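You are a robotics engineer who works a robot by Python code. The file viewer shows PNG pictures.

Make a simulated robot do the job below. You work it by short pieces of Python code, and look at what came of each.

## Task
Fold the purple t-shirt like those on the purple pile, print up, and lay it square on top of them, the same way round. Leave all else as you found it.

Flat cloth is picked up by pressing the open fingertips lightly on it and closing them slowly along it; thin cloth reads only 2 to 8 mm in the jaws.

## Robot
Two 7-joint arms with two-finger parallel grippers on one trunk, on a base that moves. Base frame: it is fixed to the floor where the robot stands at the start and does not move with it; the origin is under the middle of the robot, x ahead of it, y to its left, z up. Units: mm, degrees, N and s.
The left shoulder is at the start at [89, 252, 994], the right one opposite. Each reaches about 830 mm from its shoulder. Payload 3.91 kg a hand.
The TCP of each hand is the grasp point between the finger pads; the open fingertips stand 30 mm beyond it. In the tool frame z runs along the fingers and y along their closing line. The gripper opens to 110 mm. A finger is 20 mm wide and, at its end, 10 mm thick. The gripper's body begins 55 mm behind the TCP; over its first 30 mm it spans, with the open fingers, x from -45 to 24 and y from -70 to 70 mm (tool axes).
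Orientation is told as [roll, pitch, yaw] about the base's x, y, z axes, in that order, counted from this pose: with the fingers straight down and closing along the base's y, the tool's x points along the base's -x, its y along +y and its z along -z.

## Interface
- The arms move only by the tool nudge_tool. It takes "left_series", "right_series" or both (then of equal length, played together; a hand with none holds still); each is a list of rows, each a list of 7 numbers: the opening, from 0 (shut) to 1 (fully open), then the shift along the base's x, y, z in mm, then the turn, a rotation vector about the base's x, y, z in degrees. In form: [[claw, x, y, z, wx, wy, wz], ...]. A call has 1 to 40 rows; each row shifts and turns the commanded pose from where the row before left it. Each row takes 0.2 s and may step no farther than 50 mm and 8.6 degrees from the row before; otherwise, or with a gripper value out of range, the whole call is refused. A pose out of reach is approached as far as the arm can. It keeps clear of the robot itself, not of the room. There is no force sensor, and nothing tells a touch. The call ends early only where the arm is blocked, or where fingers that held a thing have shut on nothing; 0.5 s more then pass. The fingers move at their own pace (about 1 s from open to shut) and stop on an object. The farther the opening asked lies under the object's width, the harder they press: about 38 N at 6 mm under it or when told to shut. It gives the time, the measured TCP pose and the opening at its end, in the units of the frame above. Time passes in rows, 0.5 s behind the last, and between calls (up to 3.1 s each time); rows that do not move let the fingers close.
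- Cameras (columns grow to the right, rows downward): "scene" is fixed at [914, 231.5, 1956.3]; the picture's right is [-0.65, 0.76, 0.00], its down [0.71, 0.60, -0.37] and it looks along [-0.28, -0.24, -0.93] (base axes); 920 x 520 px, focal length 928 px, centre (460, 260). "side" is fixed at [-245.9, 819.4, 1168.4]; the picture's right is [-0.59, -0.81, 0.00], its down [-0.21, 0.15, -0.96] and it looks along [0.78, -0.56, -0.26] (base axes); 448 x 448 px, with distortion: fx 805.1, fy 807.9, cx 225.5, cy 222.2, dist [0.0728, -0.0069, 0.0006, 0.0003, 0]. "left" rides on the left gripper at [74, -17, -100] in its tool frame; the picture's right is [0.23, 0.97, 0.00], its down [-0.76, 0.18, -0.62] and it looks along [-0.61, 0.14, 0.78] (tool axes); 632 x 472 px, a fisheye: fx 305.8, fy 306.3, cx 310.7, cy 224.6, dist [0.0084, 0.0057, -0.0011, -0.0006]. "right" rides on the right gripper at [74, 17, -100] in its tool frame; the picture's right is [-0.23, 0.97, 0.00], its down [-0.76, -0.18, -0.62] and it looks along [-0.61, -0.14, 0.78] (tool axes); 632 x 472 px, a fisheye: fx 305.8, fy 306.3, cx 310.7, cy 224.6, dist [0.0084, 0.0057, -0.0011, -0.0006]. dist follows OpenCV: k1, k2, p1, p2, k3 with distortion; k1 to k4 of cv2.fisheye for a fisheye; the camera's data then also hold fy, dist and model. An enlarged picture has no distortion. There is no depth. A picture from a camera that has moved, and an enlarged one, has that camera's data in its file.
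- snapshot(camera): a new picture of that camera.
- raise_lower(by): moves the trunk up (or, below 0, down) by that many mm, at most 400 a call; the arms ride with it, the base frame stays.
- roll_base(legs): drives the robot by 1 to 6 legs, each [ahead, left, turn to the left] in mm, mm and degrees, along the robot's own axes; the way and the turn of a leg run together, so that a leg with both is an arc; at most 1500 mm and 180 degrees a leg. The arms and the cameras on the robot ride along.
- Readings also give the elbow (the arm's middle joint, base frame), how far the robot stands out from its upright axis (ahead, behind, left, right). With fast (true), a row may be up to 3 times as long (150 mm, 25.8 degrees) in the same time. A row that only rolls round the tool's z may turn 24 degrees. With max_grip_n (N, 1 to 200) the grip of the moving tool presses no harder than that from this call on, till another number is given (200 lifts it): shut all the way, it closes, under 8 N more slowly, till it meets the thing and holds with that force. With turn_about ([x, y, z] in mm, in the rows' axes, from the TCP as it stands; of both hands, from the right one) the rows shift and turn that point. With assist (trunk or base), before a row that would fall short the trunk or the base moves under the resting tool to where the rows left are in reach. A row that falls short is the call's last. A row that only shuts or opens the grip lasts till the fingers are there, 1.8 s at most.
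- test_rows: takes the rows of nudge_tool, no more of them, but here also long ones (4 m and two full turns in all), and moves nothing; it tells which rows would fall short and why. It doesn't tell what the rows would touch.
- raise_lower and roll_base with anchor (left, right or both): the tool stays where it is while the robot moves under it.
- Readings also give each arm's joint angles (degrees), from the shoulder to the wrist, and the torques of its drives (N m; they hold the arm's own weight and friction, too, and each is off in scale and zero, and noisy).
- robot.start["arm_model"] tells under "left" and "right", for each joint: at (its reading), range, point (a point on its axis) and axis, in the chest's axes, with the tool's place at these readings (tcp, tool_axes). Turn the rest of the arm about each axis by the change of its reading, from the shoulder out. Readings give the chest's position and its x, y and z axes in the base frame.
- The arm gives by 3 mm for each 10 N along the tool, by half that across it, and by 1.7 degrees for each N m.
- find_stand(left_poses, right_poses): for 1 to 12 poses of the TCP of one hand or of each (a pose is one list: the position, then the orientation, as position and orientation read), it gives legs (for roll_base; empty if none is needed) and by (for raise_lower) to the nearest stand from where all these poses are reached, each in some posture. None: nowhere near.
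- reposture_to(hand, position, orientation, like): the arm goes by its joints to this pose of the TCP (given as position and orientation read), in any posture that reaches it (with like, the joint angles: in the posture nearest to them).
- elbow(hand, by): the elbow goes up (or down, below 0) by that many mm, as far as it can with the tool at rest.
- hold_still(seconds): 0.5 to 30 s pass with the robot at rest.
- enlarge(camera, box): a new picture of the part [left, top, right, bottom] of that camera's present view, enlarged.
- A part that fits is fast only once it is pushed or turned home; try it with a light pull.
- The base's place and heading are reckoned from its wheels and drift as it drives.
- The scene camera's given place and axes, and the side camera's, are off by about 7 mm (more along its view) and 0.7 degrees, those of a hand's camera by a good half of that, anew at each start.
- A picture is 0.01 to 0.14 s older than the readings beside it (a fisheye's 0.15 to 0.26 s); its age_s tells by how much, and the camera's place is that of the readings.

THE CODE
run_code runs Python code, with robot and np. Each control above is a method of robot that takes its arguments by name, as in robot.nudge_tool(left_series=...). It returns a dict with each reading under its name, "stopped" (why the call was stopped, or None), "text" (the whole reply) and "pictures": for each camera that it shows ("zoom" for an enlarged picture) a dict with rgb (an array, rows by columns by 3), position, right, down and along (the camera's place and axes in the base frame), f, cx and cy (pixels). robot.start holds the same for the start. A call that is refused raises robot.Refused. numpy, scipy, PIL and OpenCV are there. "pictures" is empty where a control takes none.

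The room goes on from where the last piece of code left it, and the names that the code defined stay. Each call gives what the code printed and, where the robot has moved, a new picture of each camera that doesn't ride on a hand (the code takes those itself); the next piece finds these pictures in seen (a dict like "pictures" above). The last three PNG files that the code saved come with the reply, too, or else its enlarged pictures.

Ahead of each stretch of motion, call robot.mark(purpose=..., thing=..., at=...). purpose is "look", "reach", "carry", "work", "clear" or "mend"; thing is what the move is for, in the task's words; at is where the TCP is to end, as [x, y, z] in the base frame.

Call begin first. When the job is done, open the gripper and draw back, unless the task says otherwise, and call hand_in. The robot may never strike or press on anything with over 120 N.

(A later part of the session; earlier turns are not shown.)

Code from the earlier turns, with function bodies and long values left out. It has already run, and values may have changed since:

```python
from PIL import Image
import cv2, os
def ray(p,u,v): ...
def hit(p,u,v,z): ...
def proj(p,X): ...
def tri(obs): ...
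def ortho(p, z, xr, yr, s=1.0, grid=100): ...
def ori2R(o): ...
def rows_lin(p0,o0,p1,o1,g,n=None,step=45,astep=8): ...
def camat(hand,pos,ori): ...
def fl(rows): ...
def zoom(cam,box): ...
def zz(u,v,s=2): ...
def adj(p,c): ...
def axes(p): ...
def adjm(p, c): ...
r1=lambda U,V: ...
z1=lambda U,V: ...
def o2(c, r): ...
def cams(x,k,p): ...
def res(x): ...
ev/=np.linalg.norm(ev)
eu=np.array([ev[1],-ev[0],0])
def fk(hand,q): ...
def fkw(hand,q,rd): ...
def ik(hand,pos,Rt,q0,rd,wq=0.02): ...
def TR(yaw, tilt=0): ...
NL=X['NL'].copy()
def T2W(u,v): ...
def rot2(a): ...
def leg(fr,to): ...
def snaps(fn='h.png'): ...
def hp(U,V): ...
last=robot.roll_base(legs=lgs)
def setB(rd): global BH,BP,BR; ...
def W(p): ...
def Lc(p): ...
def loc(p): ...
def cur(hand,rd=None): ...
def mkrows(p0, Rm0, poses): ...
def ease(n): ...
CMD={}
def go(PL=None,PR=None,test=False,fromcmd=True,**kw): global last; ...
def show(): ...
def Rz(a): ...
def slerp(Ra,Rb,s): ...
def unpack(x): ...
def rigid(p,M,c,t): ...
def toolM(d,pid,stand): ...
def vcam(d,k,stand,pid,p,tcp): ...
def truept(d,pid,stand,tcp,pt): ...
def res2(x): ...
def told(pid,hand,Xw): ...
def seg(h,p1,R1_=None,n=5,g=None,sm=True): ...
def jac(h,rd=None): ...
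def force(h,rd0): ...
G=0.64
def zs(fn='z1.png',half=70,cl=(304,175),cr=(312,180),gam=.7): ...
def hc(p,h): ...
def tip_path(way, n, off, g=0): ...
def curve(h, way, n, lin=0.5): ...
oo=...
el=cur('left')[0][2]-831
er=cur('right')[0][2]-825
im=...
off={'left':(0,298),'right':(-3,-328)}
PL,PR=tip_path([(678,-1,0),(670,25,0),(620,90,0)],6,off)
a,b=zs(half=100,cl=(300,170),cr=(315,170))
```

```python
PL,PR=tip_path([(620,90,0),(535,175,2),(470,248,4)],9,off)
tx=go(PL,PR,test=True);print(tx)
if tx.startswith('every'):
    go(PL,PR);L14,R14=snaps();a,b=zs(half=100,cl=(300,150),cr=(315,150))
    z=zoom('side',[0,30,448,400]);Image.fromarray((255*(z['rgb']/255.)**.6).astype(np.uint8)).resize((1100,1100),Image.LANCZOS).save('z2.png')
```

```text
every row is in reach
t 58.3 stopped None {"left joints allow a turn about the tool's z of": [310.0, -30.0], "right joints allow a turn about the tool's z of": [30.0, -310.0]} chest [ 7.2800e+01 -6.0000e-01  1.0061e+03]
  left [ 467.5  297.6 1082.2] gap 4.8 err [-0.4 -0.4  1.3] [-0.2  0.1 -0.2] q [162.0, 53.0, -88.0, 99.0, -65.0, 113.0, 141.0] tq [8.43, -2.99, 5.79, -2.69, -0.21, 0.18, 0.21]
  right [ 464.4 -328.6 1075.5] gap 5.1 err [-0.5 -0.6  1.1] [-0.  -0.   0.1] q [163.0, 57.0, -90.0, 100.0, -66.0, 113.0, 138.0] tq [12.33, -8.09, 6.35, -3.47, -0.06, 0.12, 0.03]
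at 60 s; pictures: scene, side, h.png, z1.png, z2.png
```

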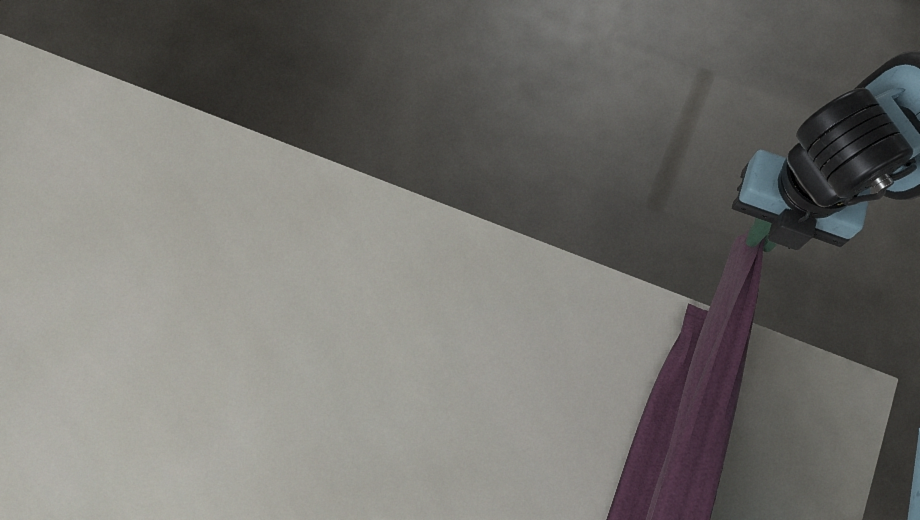

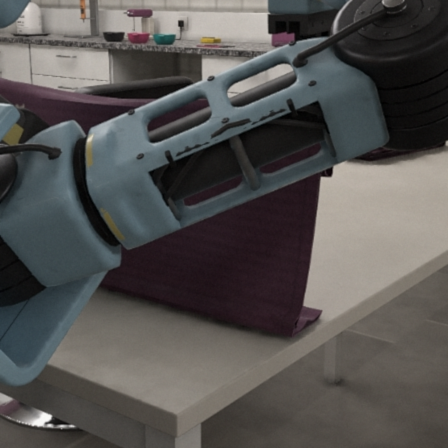

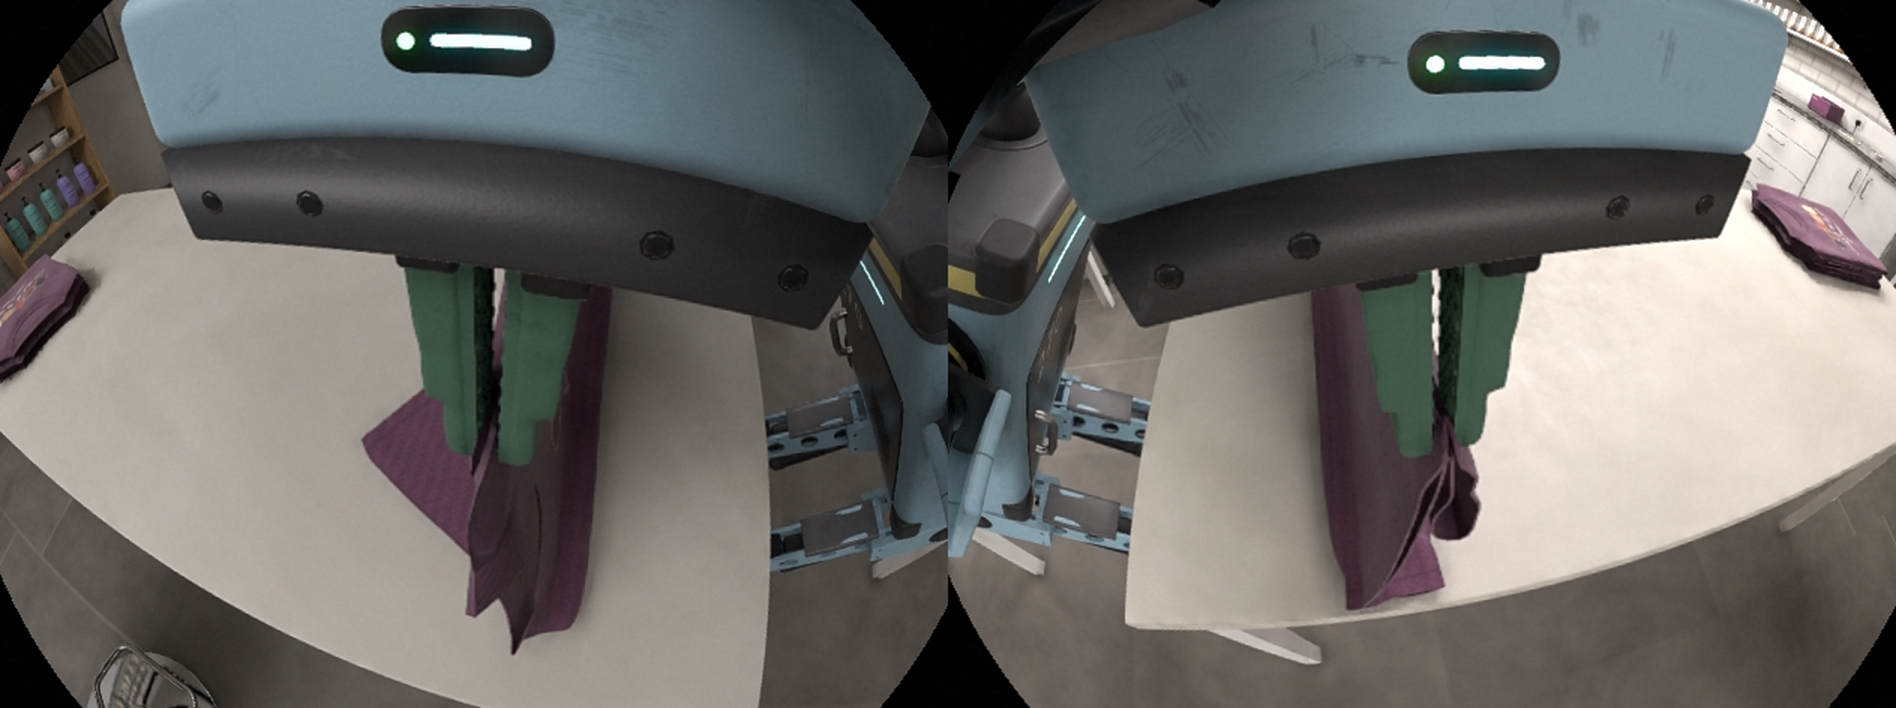

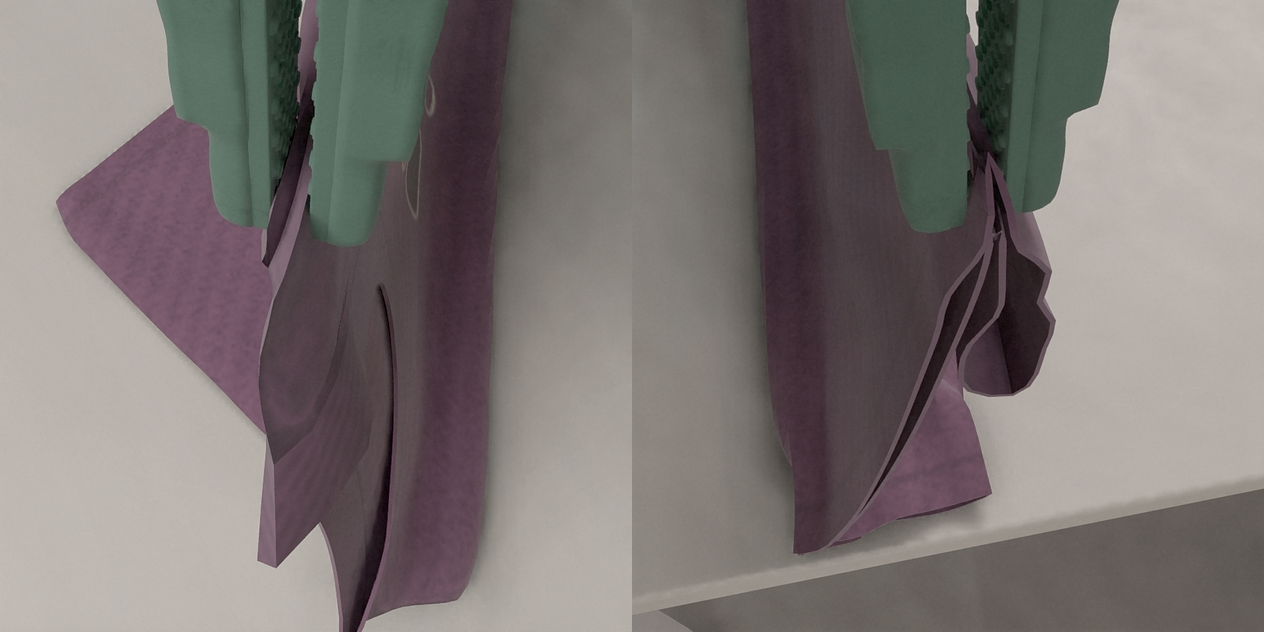

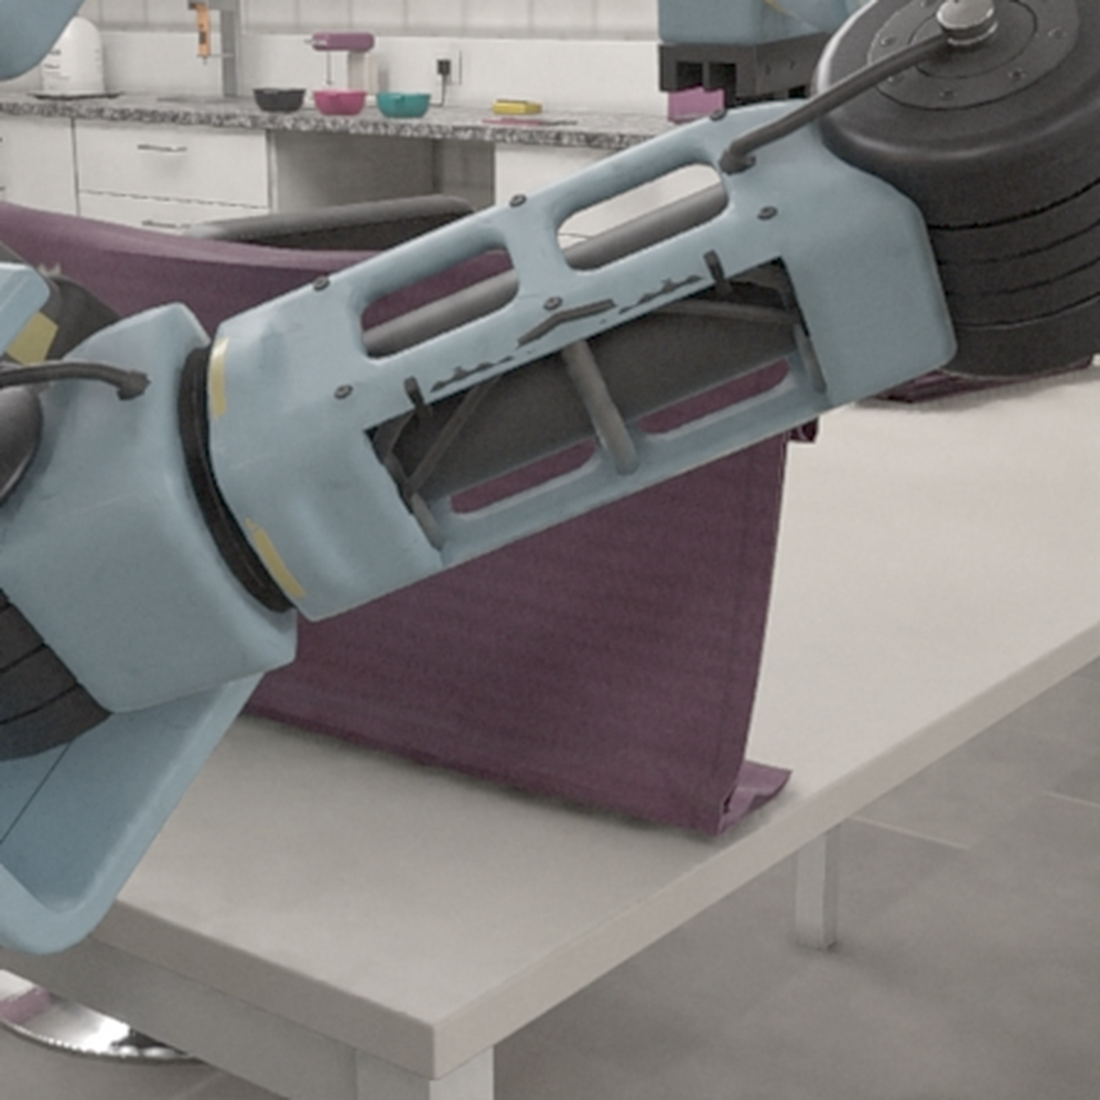

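```python
ac=hc(a,'left');bc=hc(b,'right')
for nm,uv in [('tip',(56,202)),('edge',(265,433)),('cuff',(173,105)),('A corner',(462,598)),('A edge',(492,300)),('A edge',(510,20))]: print(nm,hit(ac,632-uv[0],632-uv[1],806).round())
for nm,uv in [('flapA corner',(991-632,493)),('A corner',(795-632,553)),('A edge',(765-632,350)),('A edge',(750-632,20))]: print(nm,hit(bc,632-uv[0],632-uv[1],801).round())
a2=zoom('left',[290,130,400,240]);Image.fromarray((255*(a2['rgb'][::-1,::-1]/255.)**.6).astype(np.uint8)).save('z1.png')
```

```text
tip [641. 183. 806.]
edge [504. 274. 806.]
cuff [599. 110. 806.]
A corner [416. 317. 806.]
A edge [413. 194. 806.]
A edge [415.  12. 806.]
flapA corner [ 492. -333.  801.]
A corner [ 411. -337.  801.]
A edge [ 407. -253.  801.]
A edge [416. -47. 801.]
at 60 s; pictures: z1.png
```

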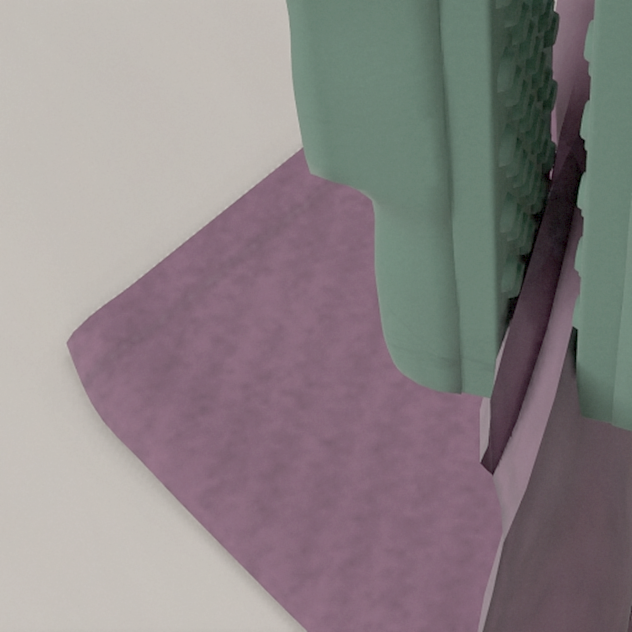

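```python
off={'left':(0,299),'right':(-3,-329)}
PL,PR=tip_path([(470,248,4),(445,244,4),(436,232,4),(444,218,3),(472,193,0),(585,85,-8),(612,62,-11)],17,off)
tx=go(PL,PR,test=True);print(tx)
if tx.startswith('every'):
    go(PL,PR);L15,R15=snaps();a,b=zs(half=100,cl=(300,160),cr=(315,160))
```

```text
every row is in reach
t 63.6 stopped None {"left joints allow a turn about the tool's z of": [290.0, -50.0], "right joints allow a turn about the tool's z of": [60.0, -290.0]} chest [ 7.2700e+01 -9.0000e-01  1.0052e+03]
  left [617.2 298.2 895.5] gap 4.8 err [-0.5 -0.8  1.1] [-0.  -0.2 -0.3] q [139.0, 35.0, -97.0, 65.0, -76.0, 104.0, 120.0] tq [13.88, 0.04, 6.03, -1.21, -0.16, 0.25, 0.28]
  right [ 613.8 -329.   888.4] gap 5.1 err [-0.9  0.   0.5] [ 0.2 -0.2 -0.1] q [139.0, 39.0, -98.0, 66.0, -76.0, 103.0, 117.0] tq [19.33, -1.19, 6.4, -1.01, 0.03, 0.15, 0.02]
at 64 s; pictures: scene, side, h.png, z1.png
```

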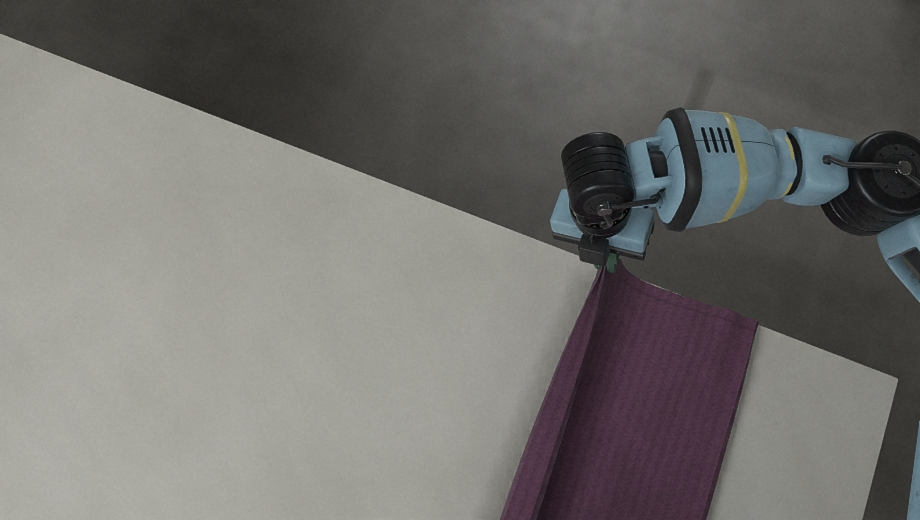

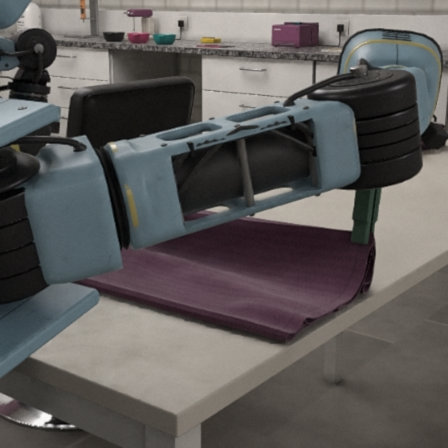

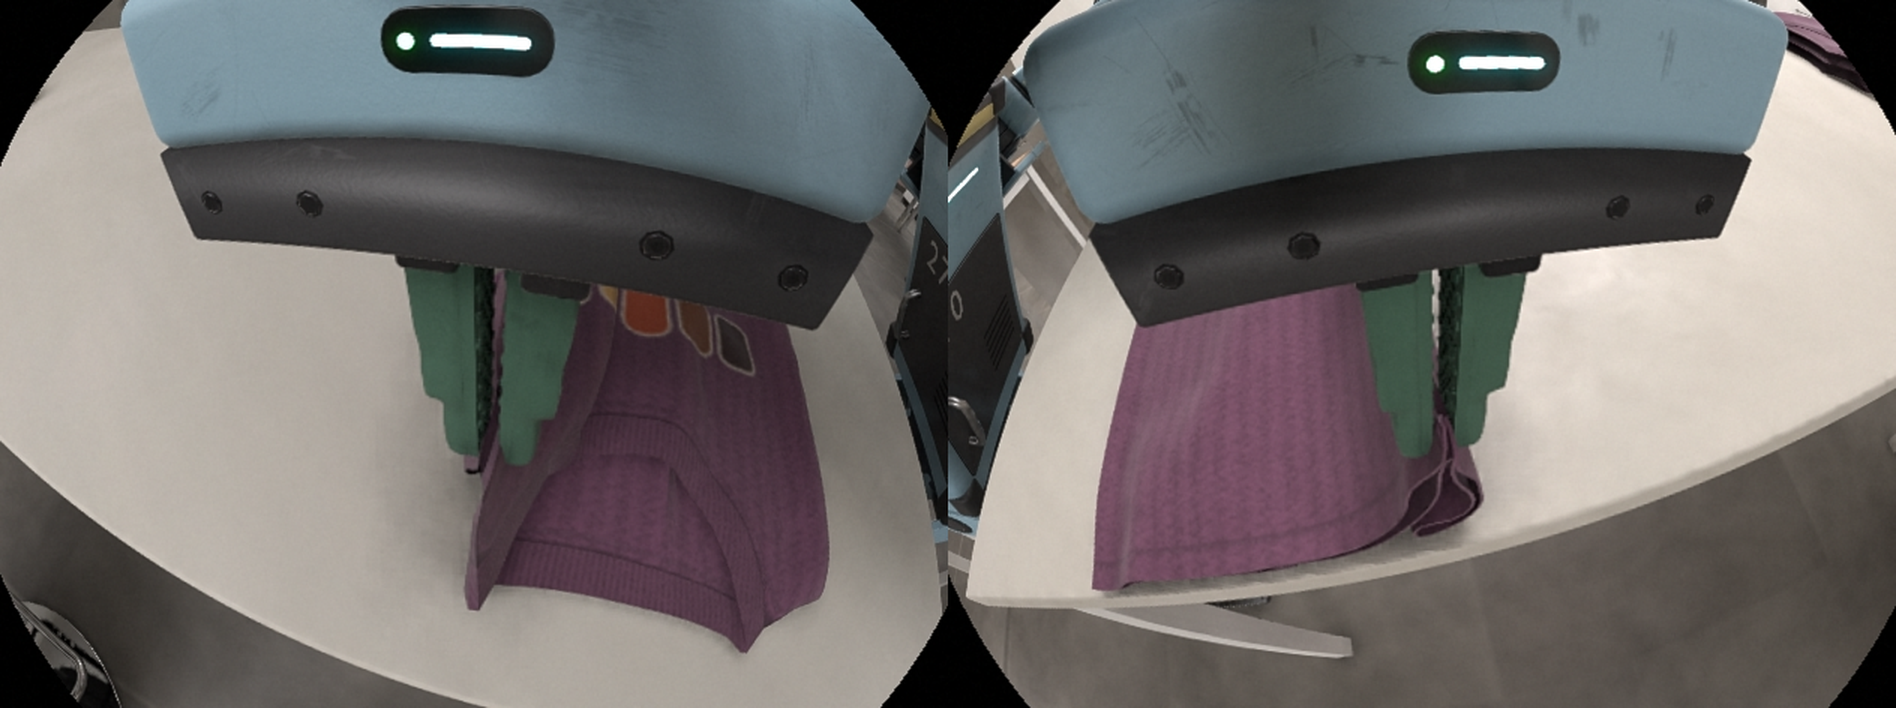

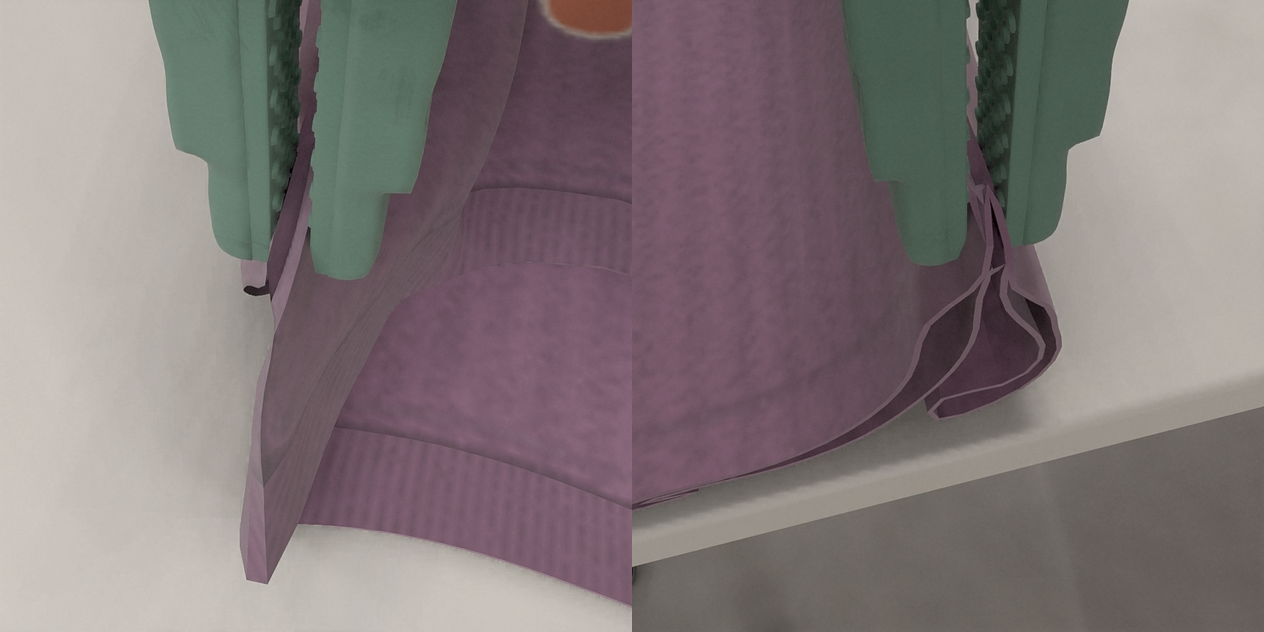

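```python
PL,PR=tip_path([(612,62,-11),(636,36,-13),(655,16,-15)],5,off)
tx=go(PL,PR,test=True);print(tx)
if tx.startswith('every'):
    go(PL,PR);L16,R16=snaps();a,b=zs(half=100,cl=(300,160),cr=(315,160))
    oo(L16,R16,(330,750),z=(812,806),s=2)
```

```text
every row is in reach
t 65.8 stopped None {"left joints allow a turn about the tool's z of": [270.0, -70.0], "right joints allow a turn about the tool's z of": [70.0, -270.0]} chest [ 7.2400e+01 -8.0000e-01  1.0053e+03]
  left [662.5 298.6 849.3] gap 4.8 err [-0.3 -0.4  1.3] [-0.  -0.2 -0.1] q [132.0, 22.0, -99.0, 37.0, -77.0, 105.0, 105.0] tq [14.89, -0.03, 3.97, -1.54, -0.19, 0.29, 0.2]
  right [ 659.6 -329.5  842.4] gap 5.1 err [-0.2 -0.5  0.9] [ 0.   0.  -0.1] q [132.0, 25.0, -100.0, 38.0, -78.0, 104.0, 103.0] tq [20.84, -0.4, 4.12, -1.56, -0.06, 0.23, -0.07]
at 67 s; pictures: scene, side, h.png, z1.png, o.png
```

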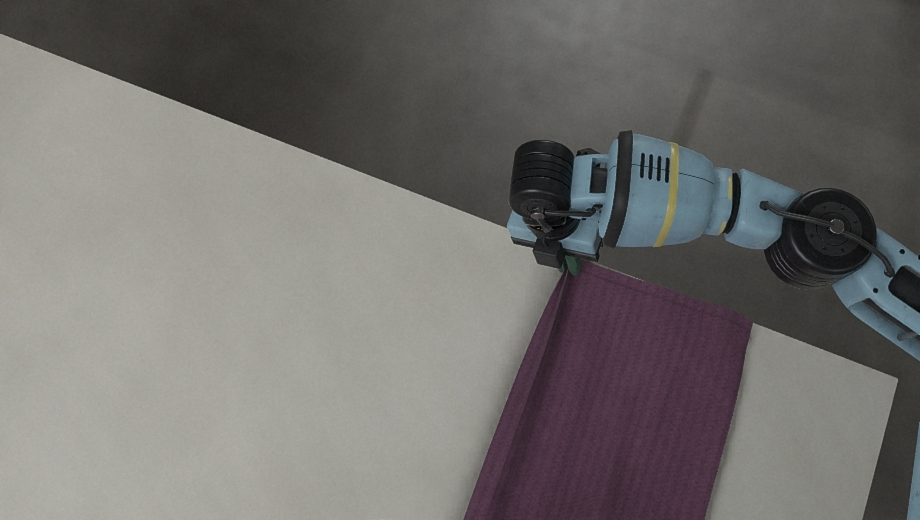

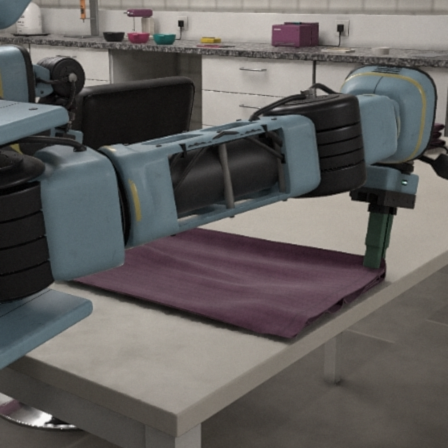

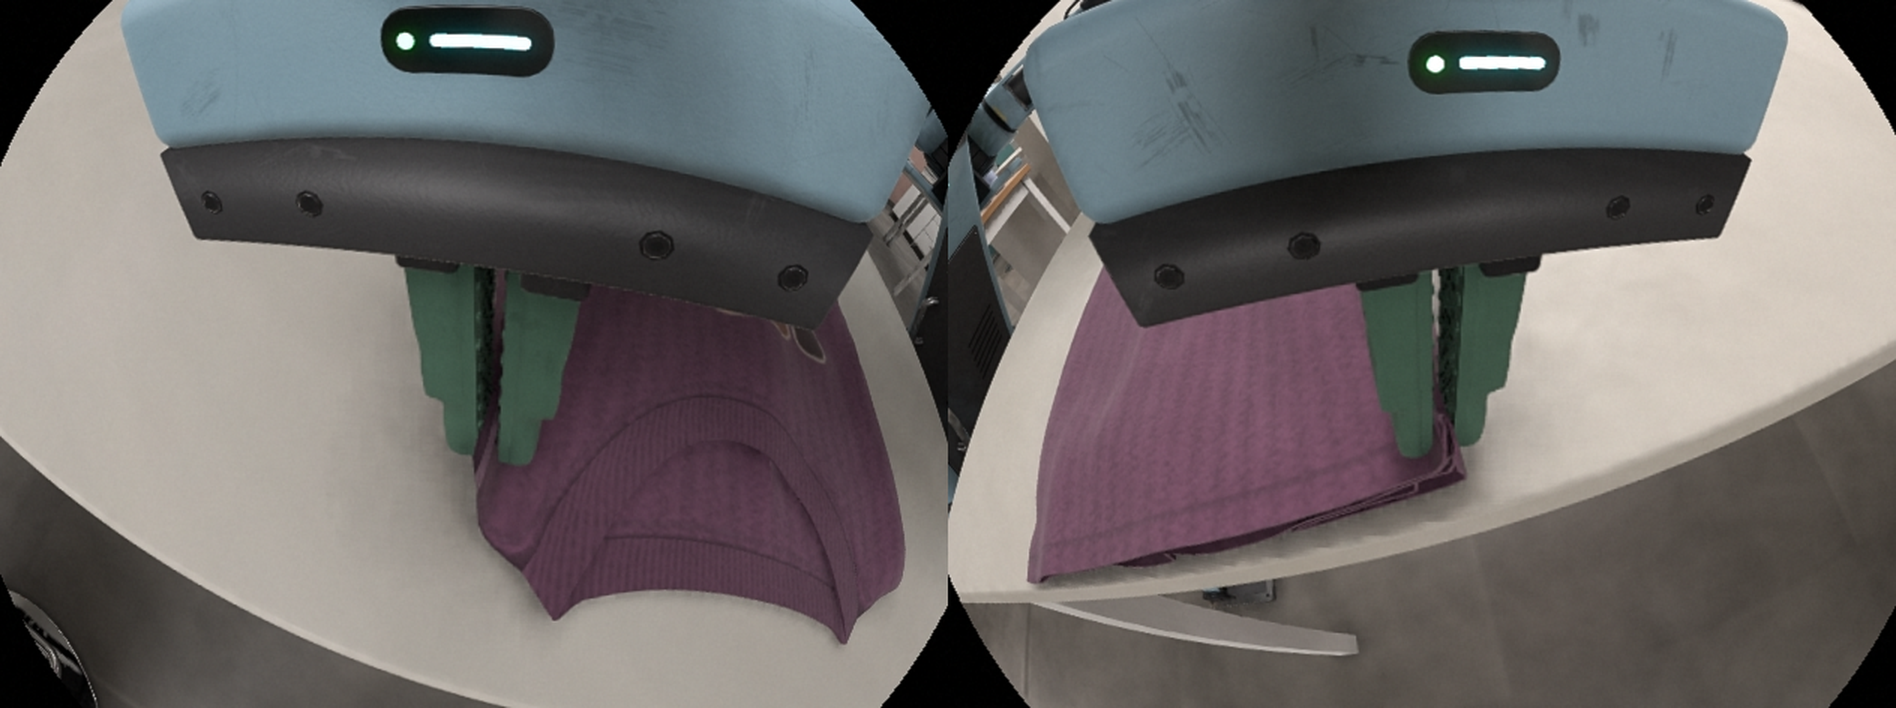

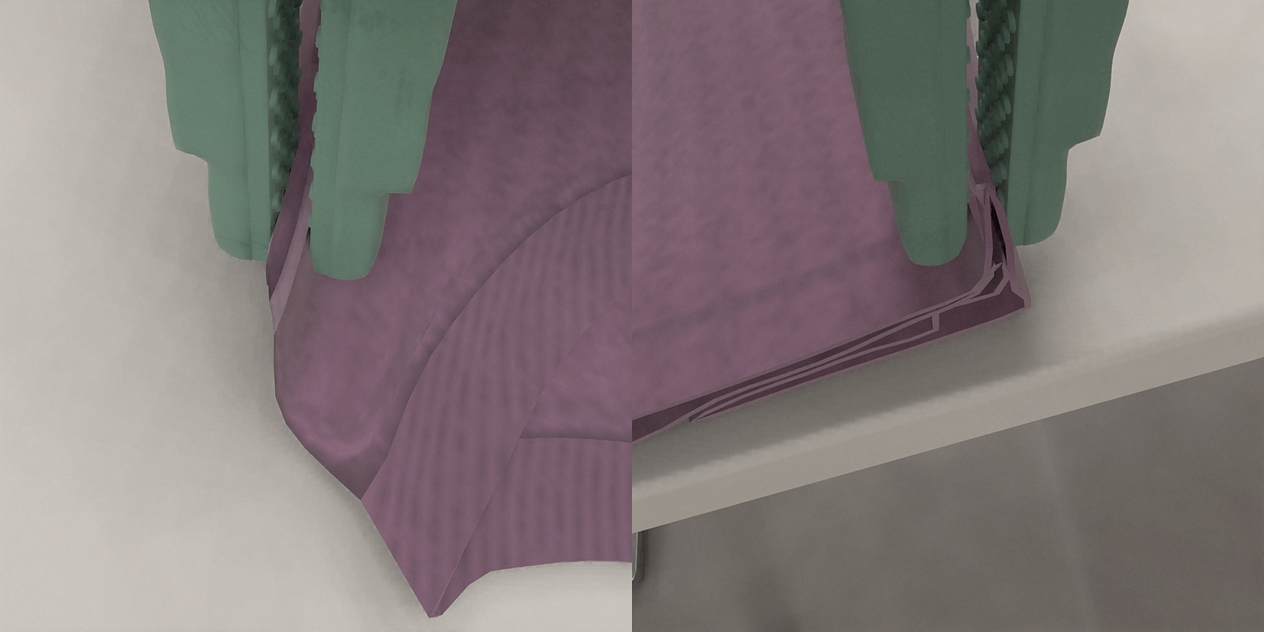

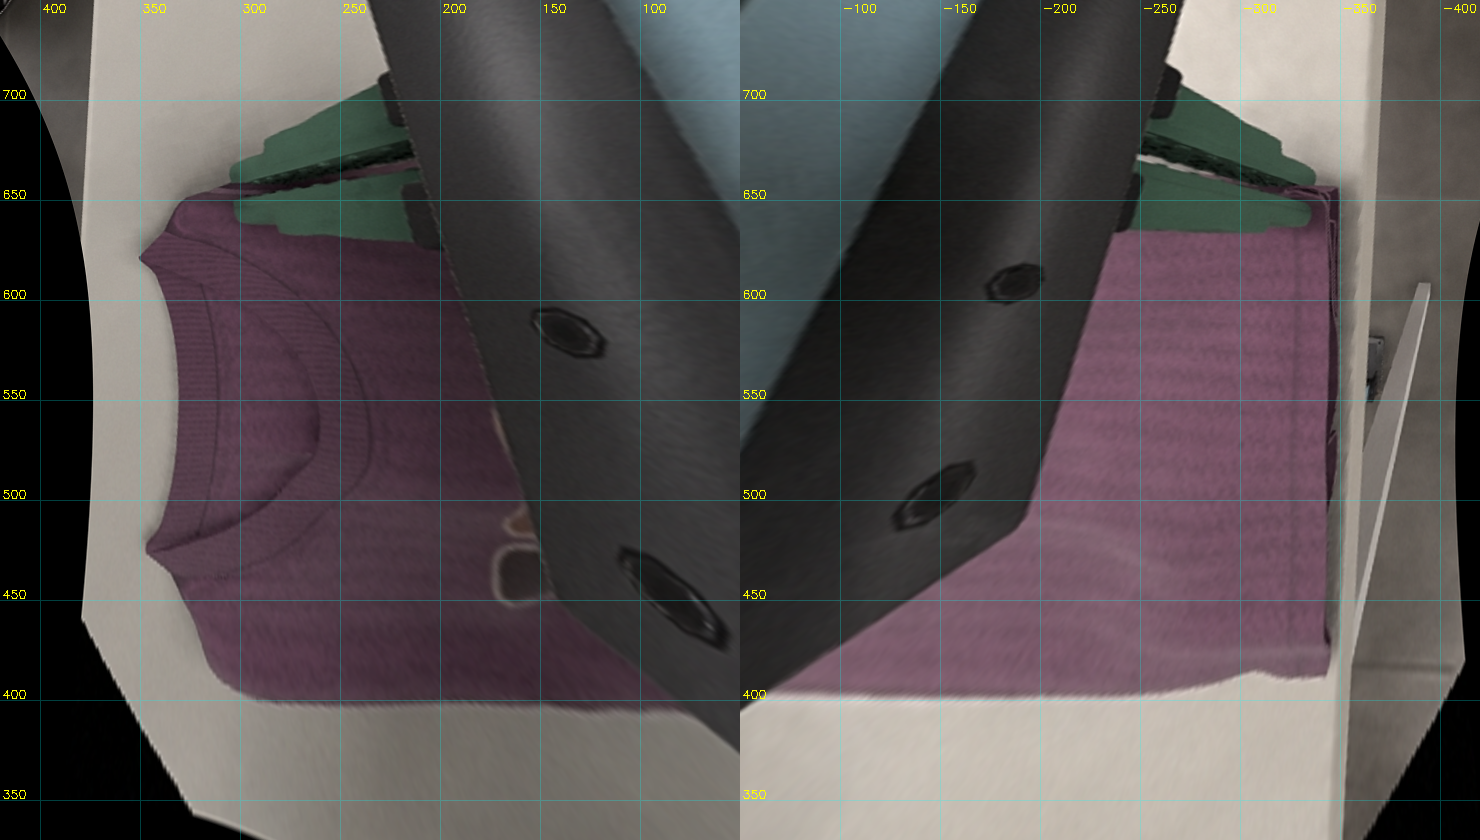

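```python
robot.mark(purpose='clear',thing='purple t-shirt',at=W([620,270,1000]).tolist())
P1={}
for h,yaw,sg in(('left',-90,1),('right',90,-1)):
    p0,Rm0=CMD[h]
    P1[h]=[(0.3,p0,Rm0)]+curve(h,[(p0+[6,0,35],TR(yaw,-13),.35),(p0+[0,0,75],TR(yaw,-8),.5),(np.array([620,sg*290,1010]),TR(yaw,0),.82)],8,lin=.6)
tx=go(P1['left'],P1['right'],test=True);print(tx)
if tx.startswith('every'):
    go(P1['left'],P1['right']);L17,R17=snaps()
    oo(L17,R17,(330,750),z=(815,808),s=2,yl=(-20,400),yr=(-400,20))
    z=zoom('side',[40,190,420,350]);Image.fromarray((255*(z['rgb']/255.)**.6).astype(np.uint8)).resize((1100,1100),Image.LANCZOS).save('z2.png')
```

```text
every row is in reach
t 70.0 stopped None {"left joints allow a turn about the tool's z of": [290.0, -50.0], "right joints allow a turn about the tool's z of": [50.0, -290.0]} chest [ 7.2800e+01 -8.0000e-01  1.0056e+03]
  left [ 619.9  290.  1011. ] gap 89.8 err [-0.1  0.   1. ] [ 0.  -0.  -0.2] q [151.0, 35.0, -97.0, 65.0, -75.0, 105.0, 121.0] tq [12.62, -1.67, 5.94, -1.81, 0.01, 0.14, 0.21]
  right [ 619.6 -290.3 1010.6] gap 90.1 err [-0.4 -0.3  0.6] [-0.1  0.  -0.2] q [151.0, 35.0, -96.0, 66.0, -75.0, 106.0, 122.0] tq [18.38, -4.14, 6.41, -1.84, 0.15, 0.03, -0.08]
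at 70 s; pictures: scene, side, h.png, o.png, z2.png
```

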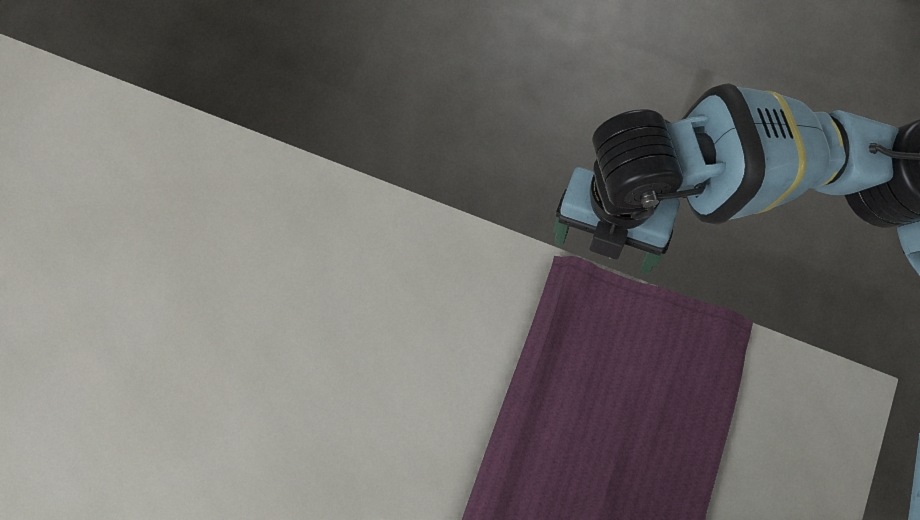

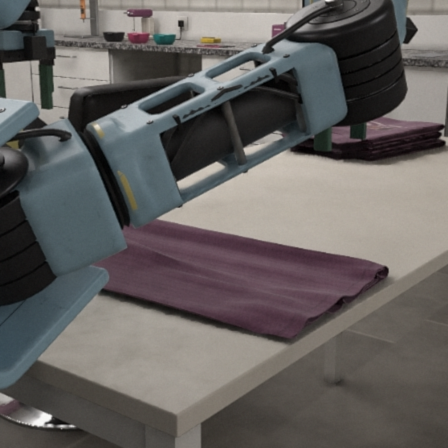

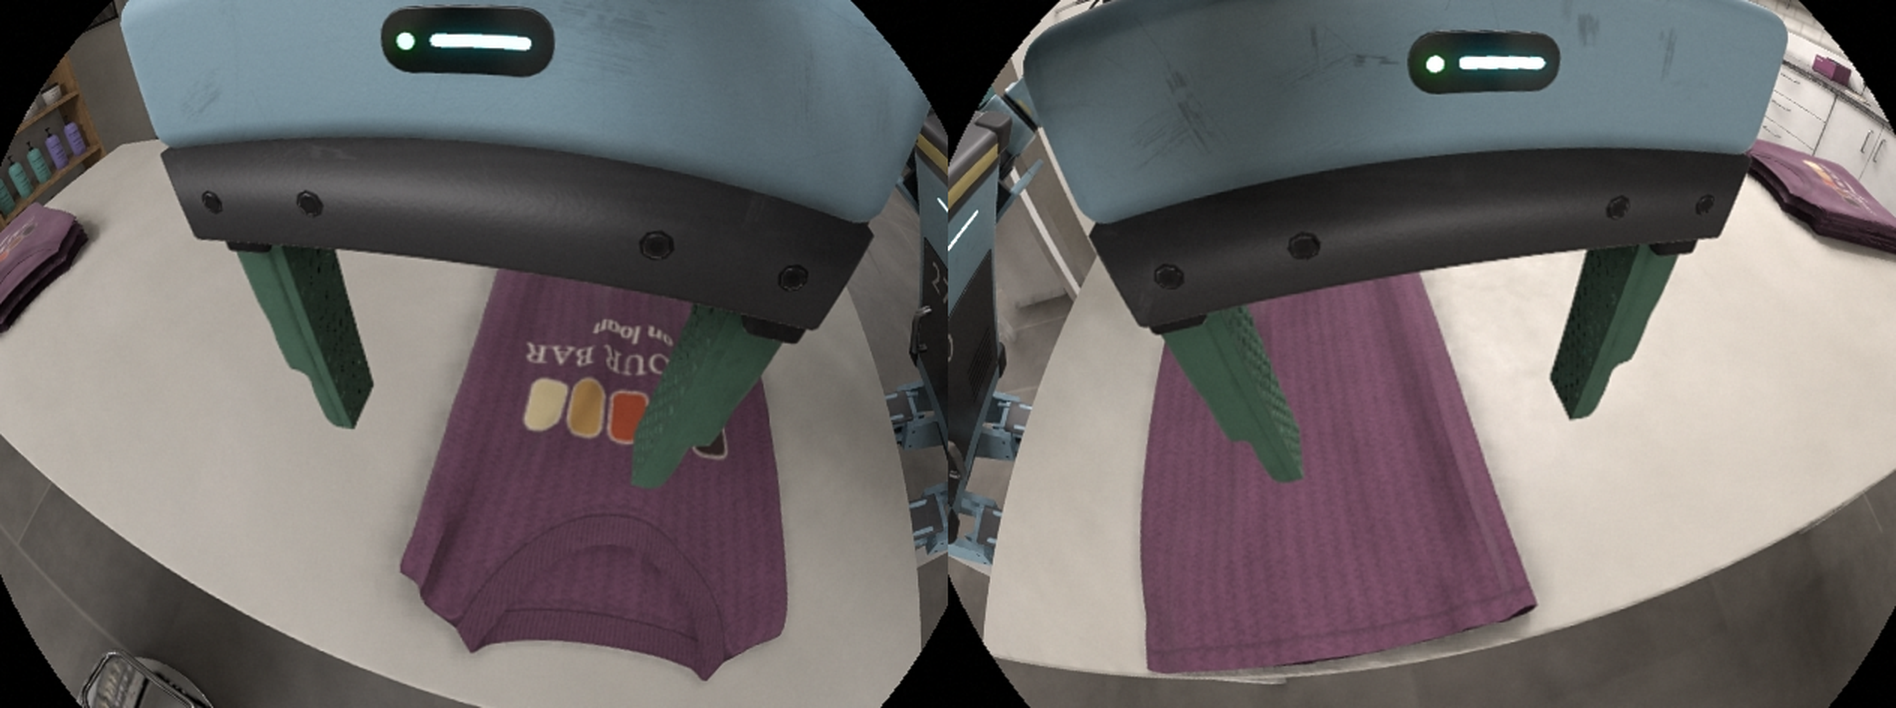

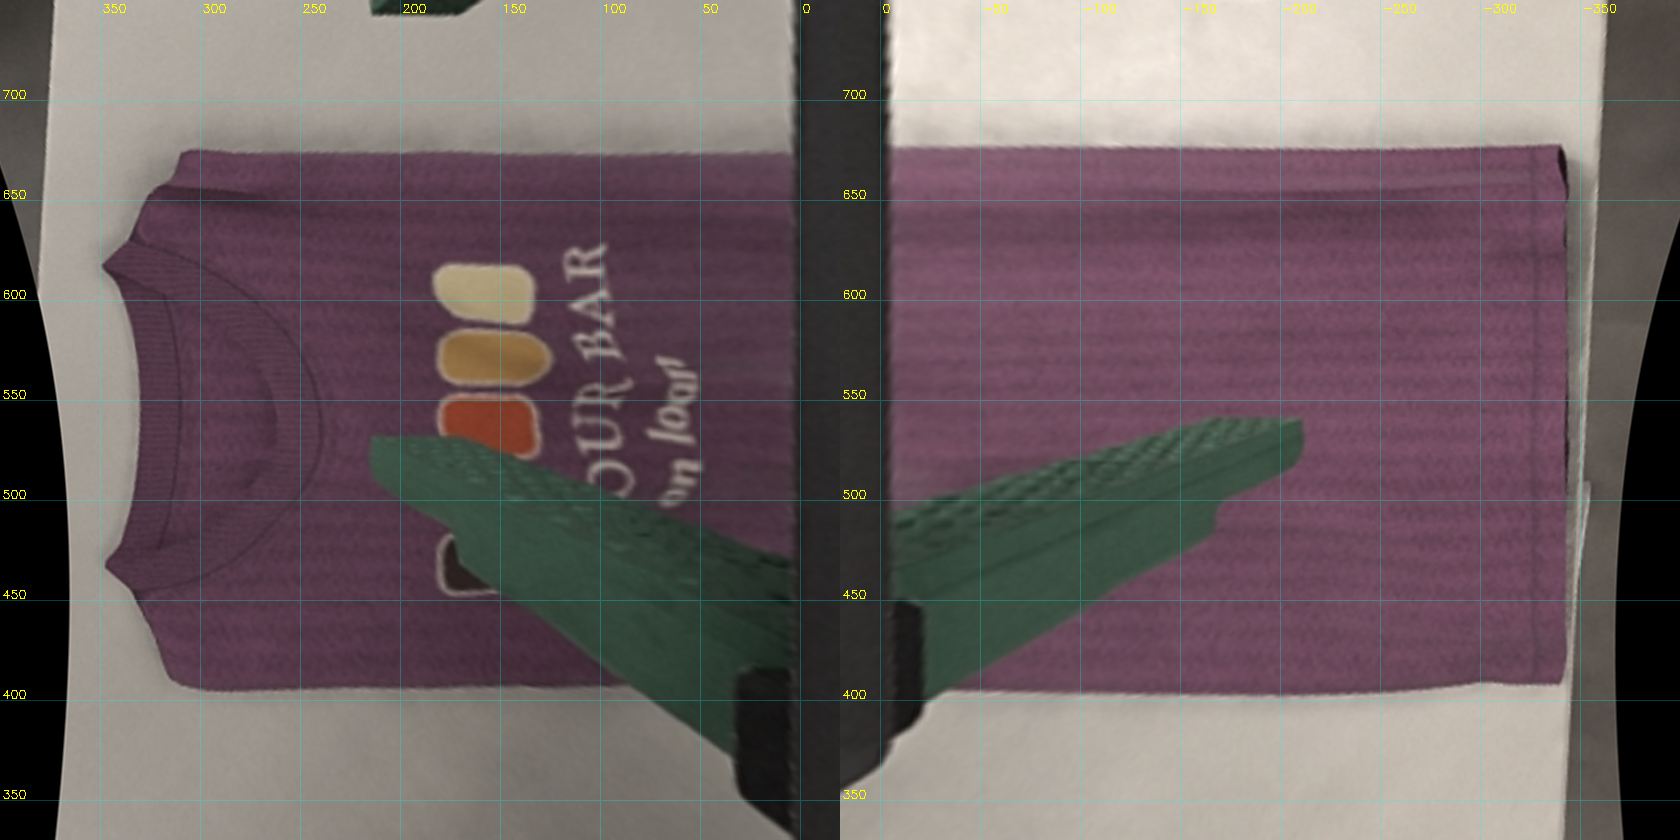

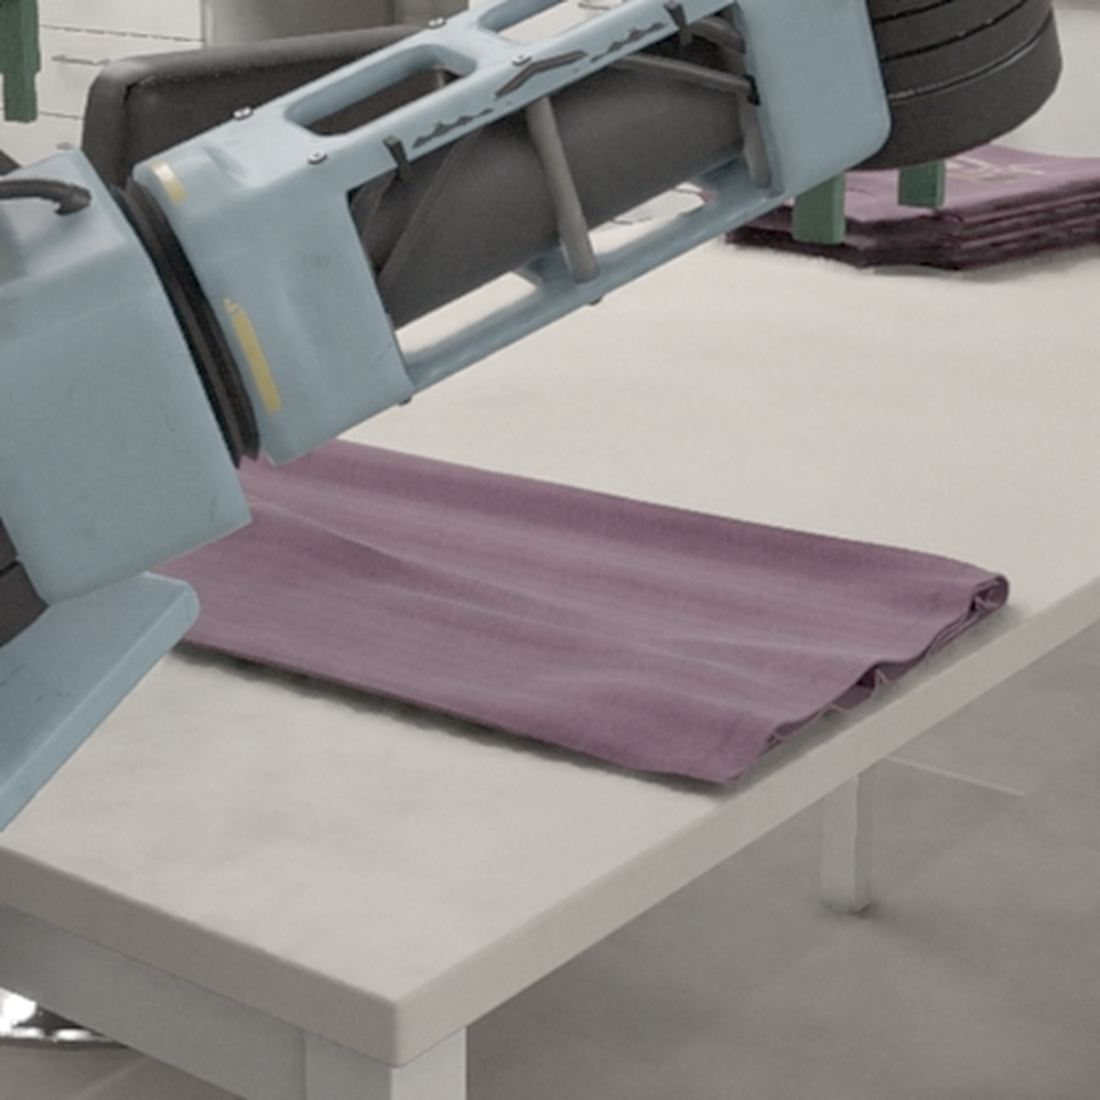

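```python
Mw=W([540,-15,800]);h2=BH+90
b=last['robot x, y, heading']
Wa=[*T2W(235,305),BH];Wb=[*T2W(-300,305),BH];Wc=[*(Mw[:2]-575*np.array([np.cos(np.radians(h2)),np.sin(np.radians(h2))])),h2]
lgs=[leg(b,Wa),leg(Wa,Wb),leg(Wb,Wc)];print(np.round(lgs),np.round(Wc),(np.array(Wc[:2])-NL[:2])@eu[:2],(np.array(Wc[:2])-NL[:2])@ev[:2])
robot.mark(purpose='reach',thing='purple t-shirt',at=[float(v) for v in W([423,-15,832])])
last=robot.roll_base(legs=lgs);setB(last);print(last['robot x, y, heading']);show()
L18,R18=snaps()
Image.fromarray(np.hstack([ortho(hc(L18,'left'),815,(200,1000),(-250,250),1.3,50),ortho(hc(R18,'right'),808,(200,1000),(-250,250),1.3,50)])).save('o.png')
```

```text
[[ -75.  -91.    0.]
 [ -20. -535.    0.]
 [ 527. -471.   90.]] [186.  72.  19.] -240.20685658813818 -328.64206199882636
[193.3, 76.9, 21.8]
t 80.5 stopped None {'cut short': 'leg 3'} chest [  71.5   -2.2 1005.9]
  left [ 619.8  286.2 1010.8] gap 89.8 err [-0.2 -3.8  0.8] [ 0.   0.1 -0.4] q [151.0, 35.0, -97.0, 65.0, -75.0, 105.0, 121.0] tq [13.03, -1.51, 5.84, -1.64, -0.1, 0.07, 0.24]
  right [ 616.9 -294.  1010.7] gap 90.1 err [-3.1 -4.   0.7] [-0.1  0.1 -0.4] q [150.0, 35.0, -96.0, 66.0, -75.0, 106.0, 122.0] tq [18.55, -2.52, 6.31, -1.39, 0.05, -0.1, 0.03]
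at 81 s; pictures: scene, side, h.png, o.png
```

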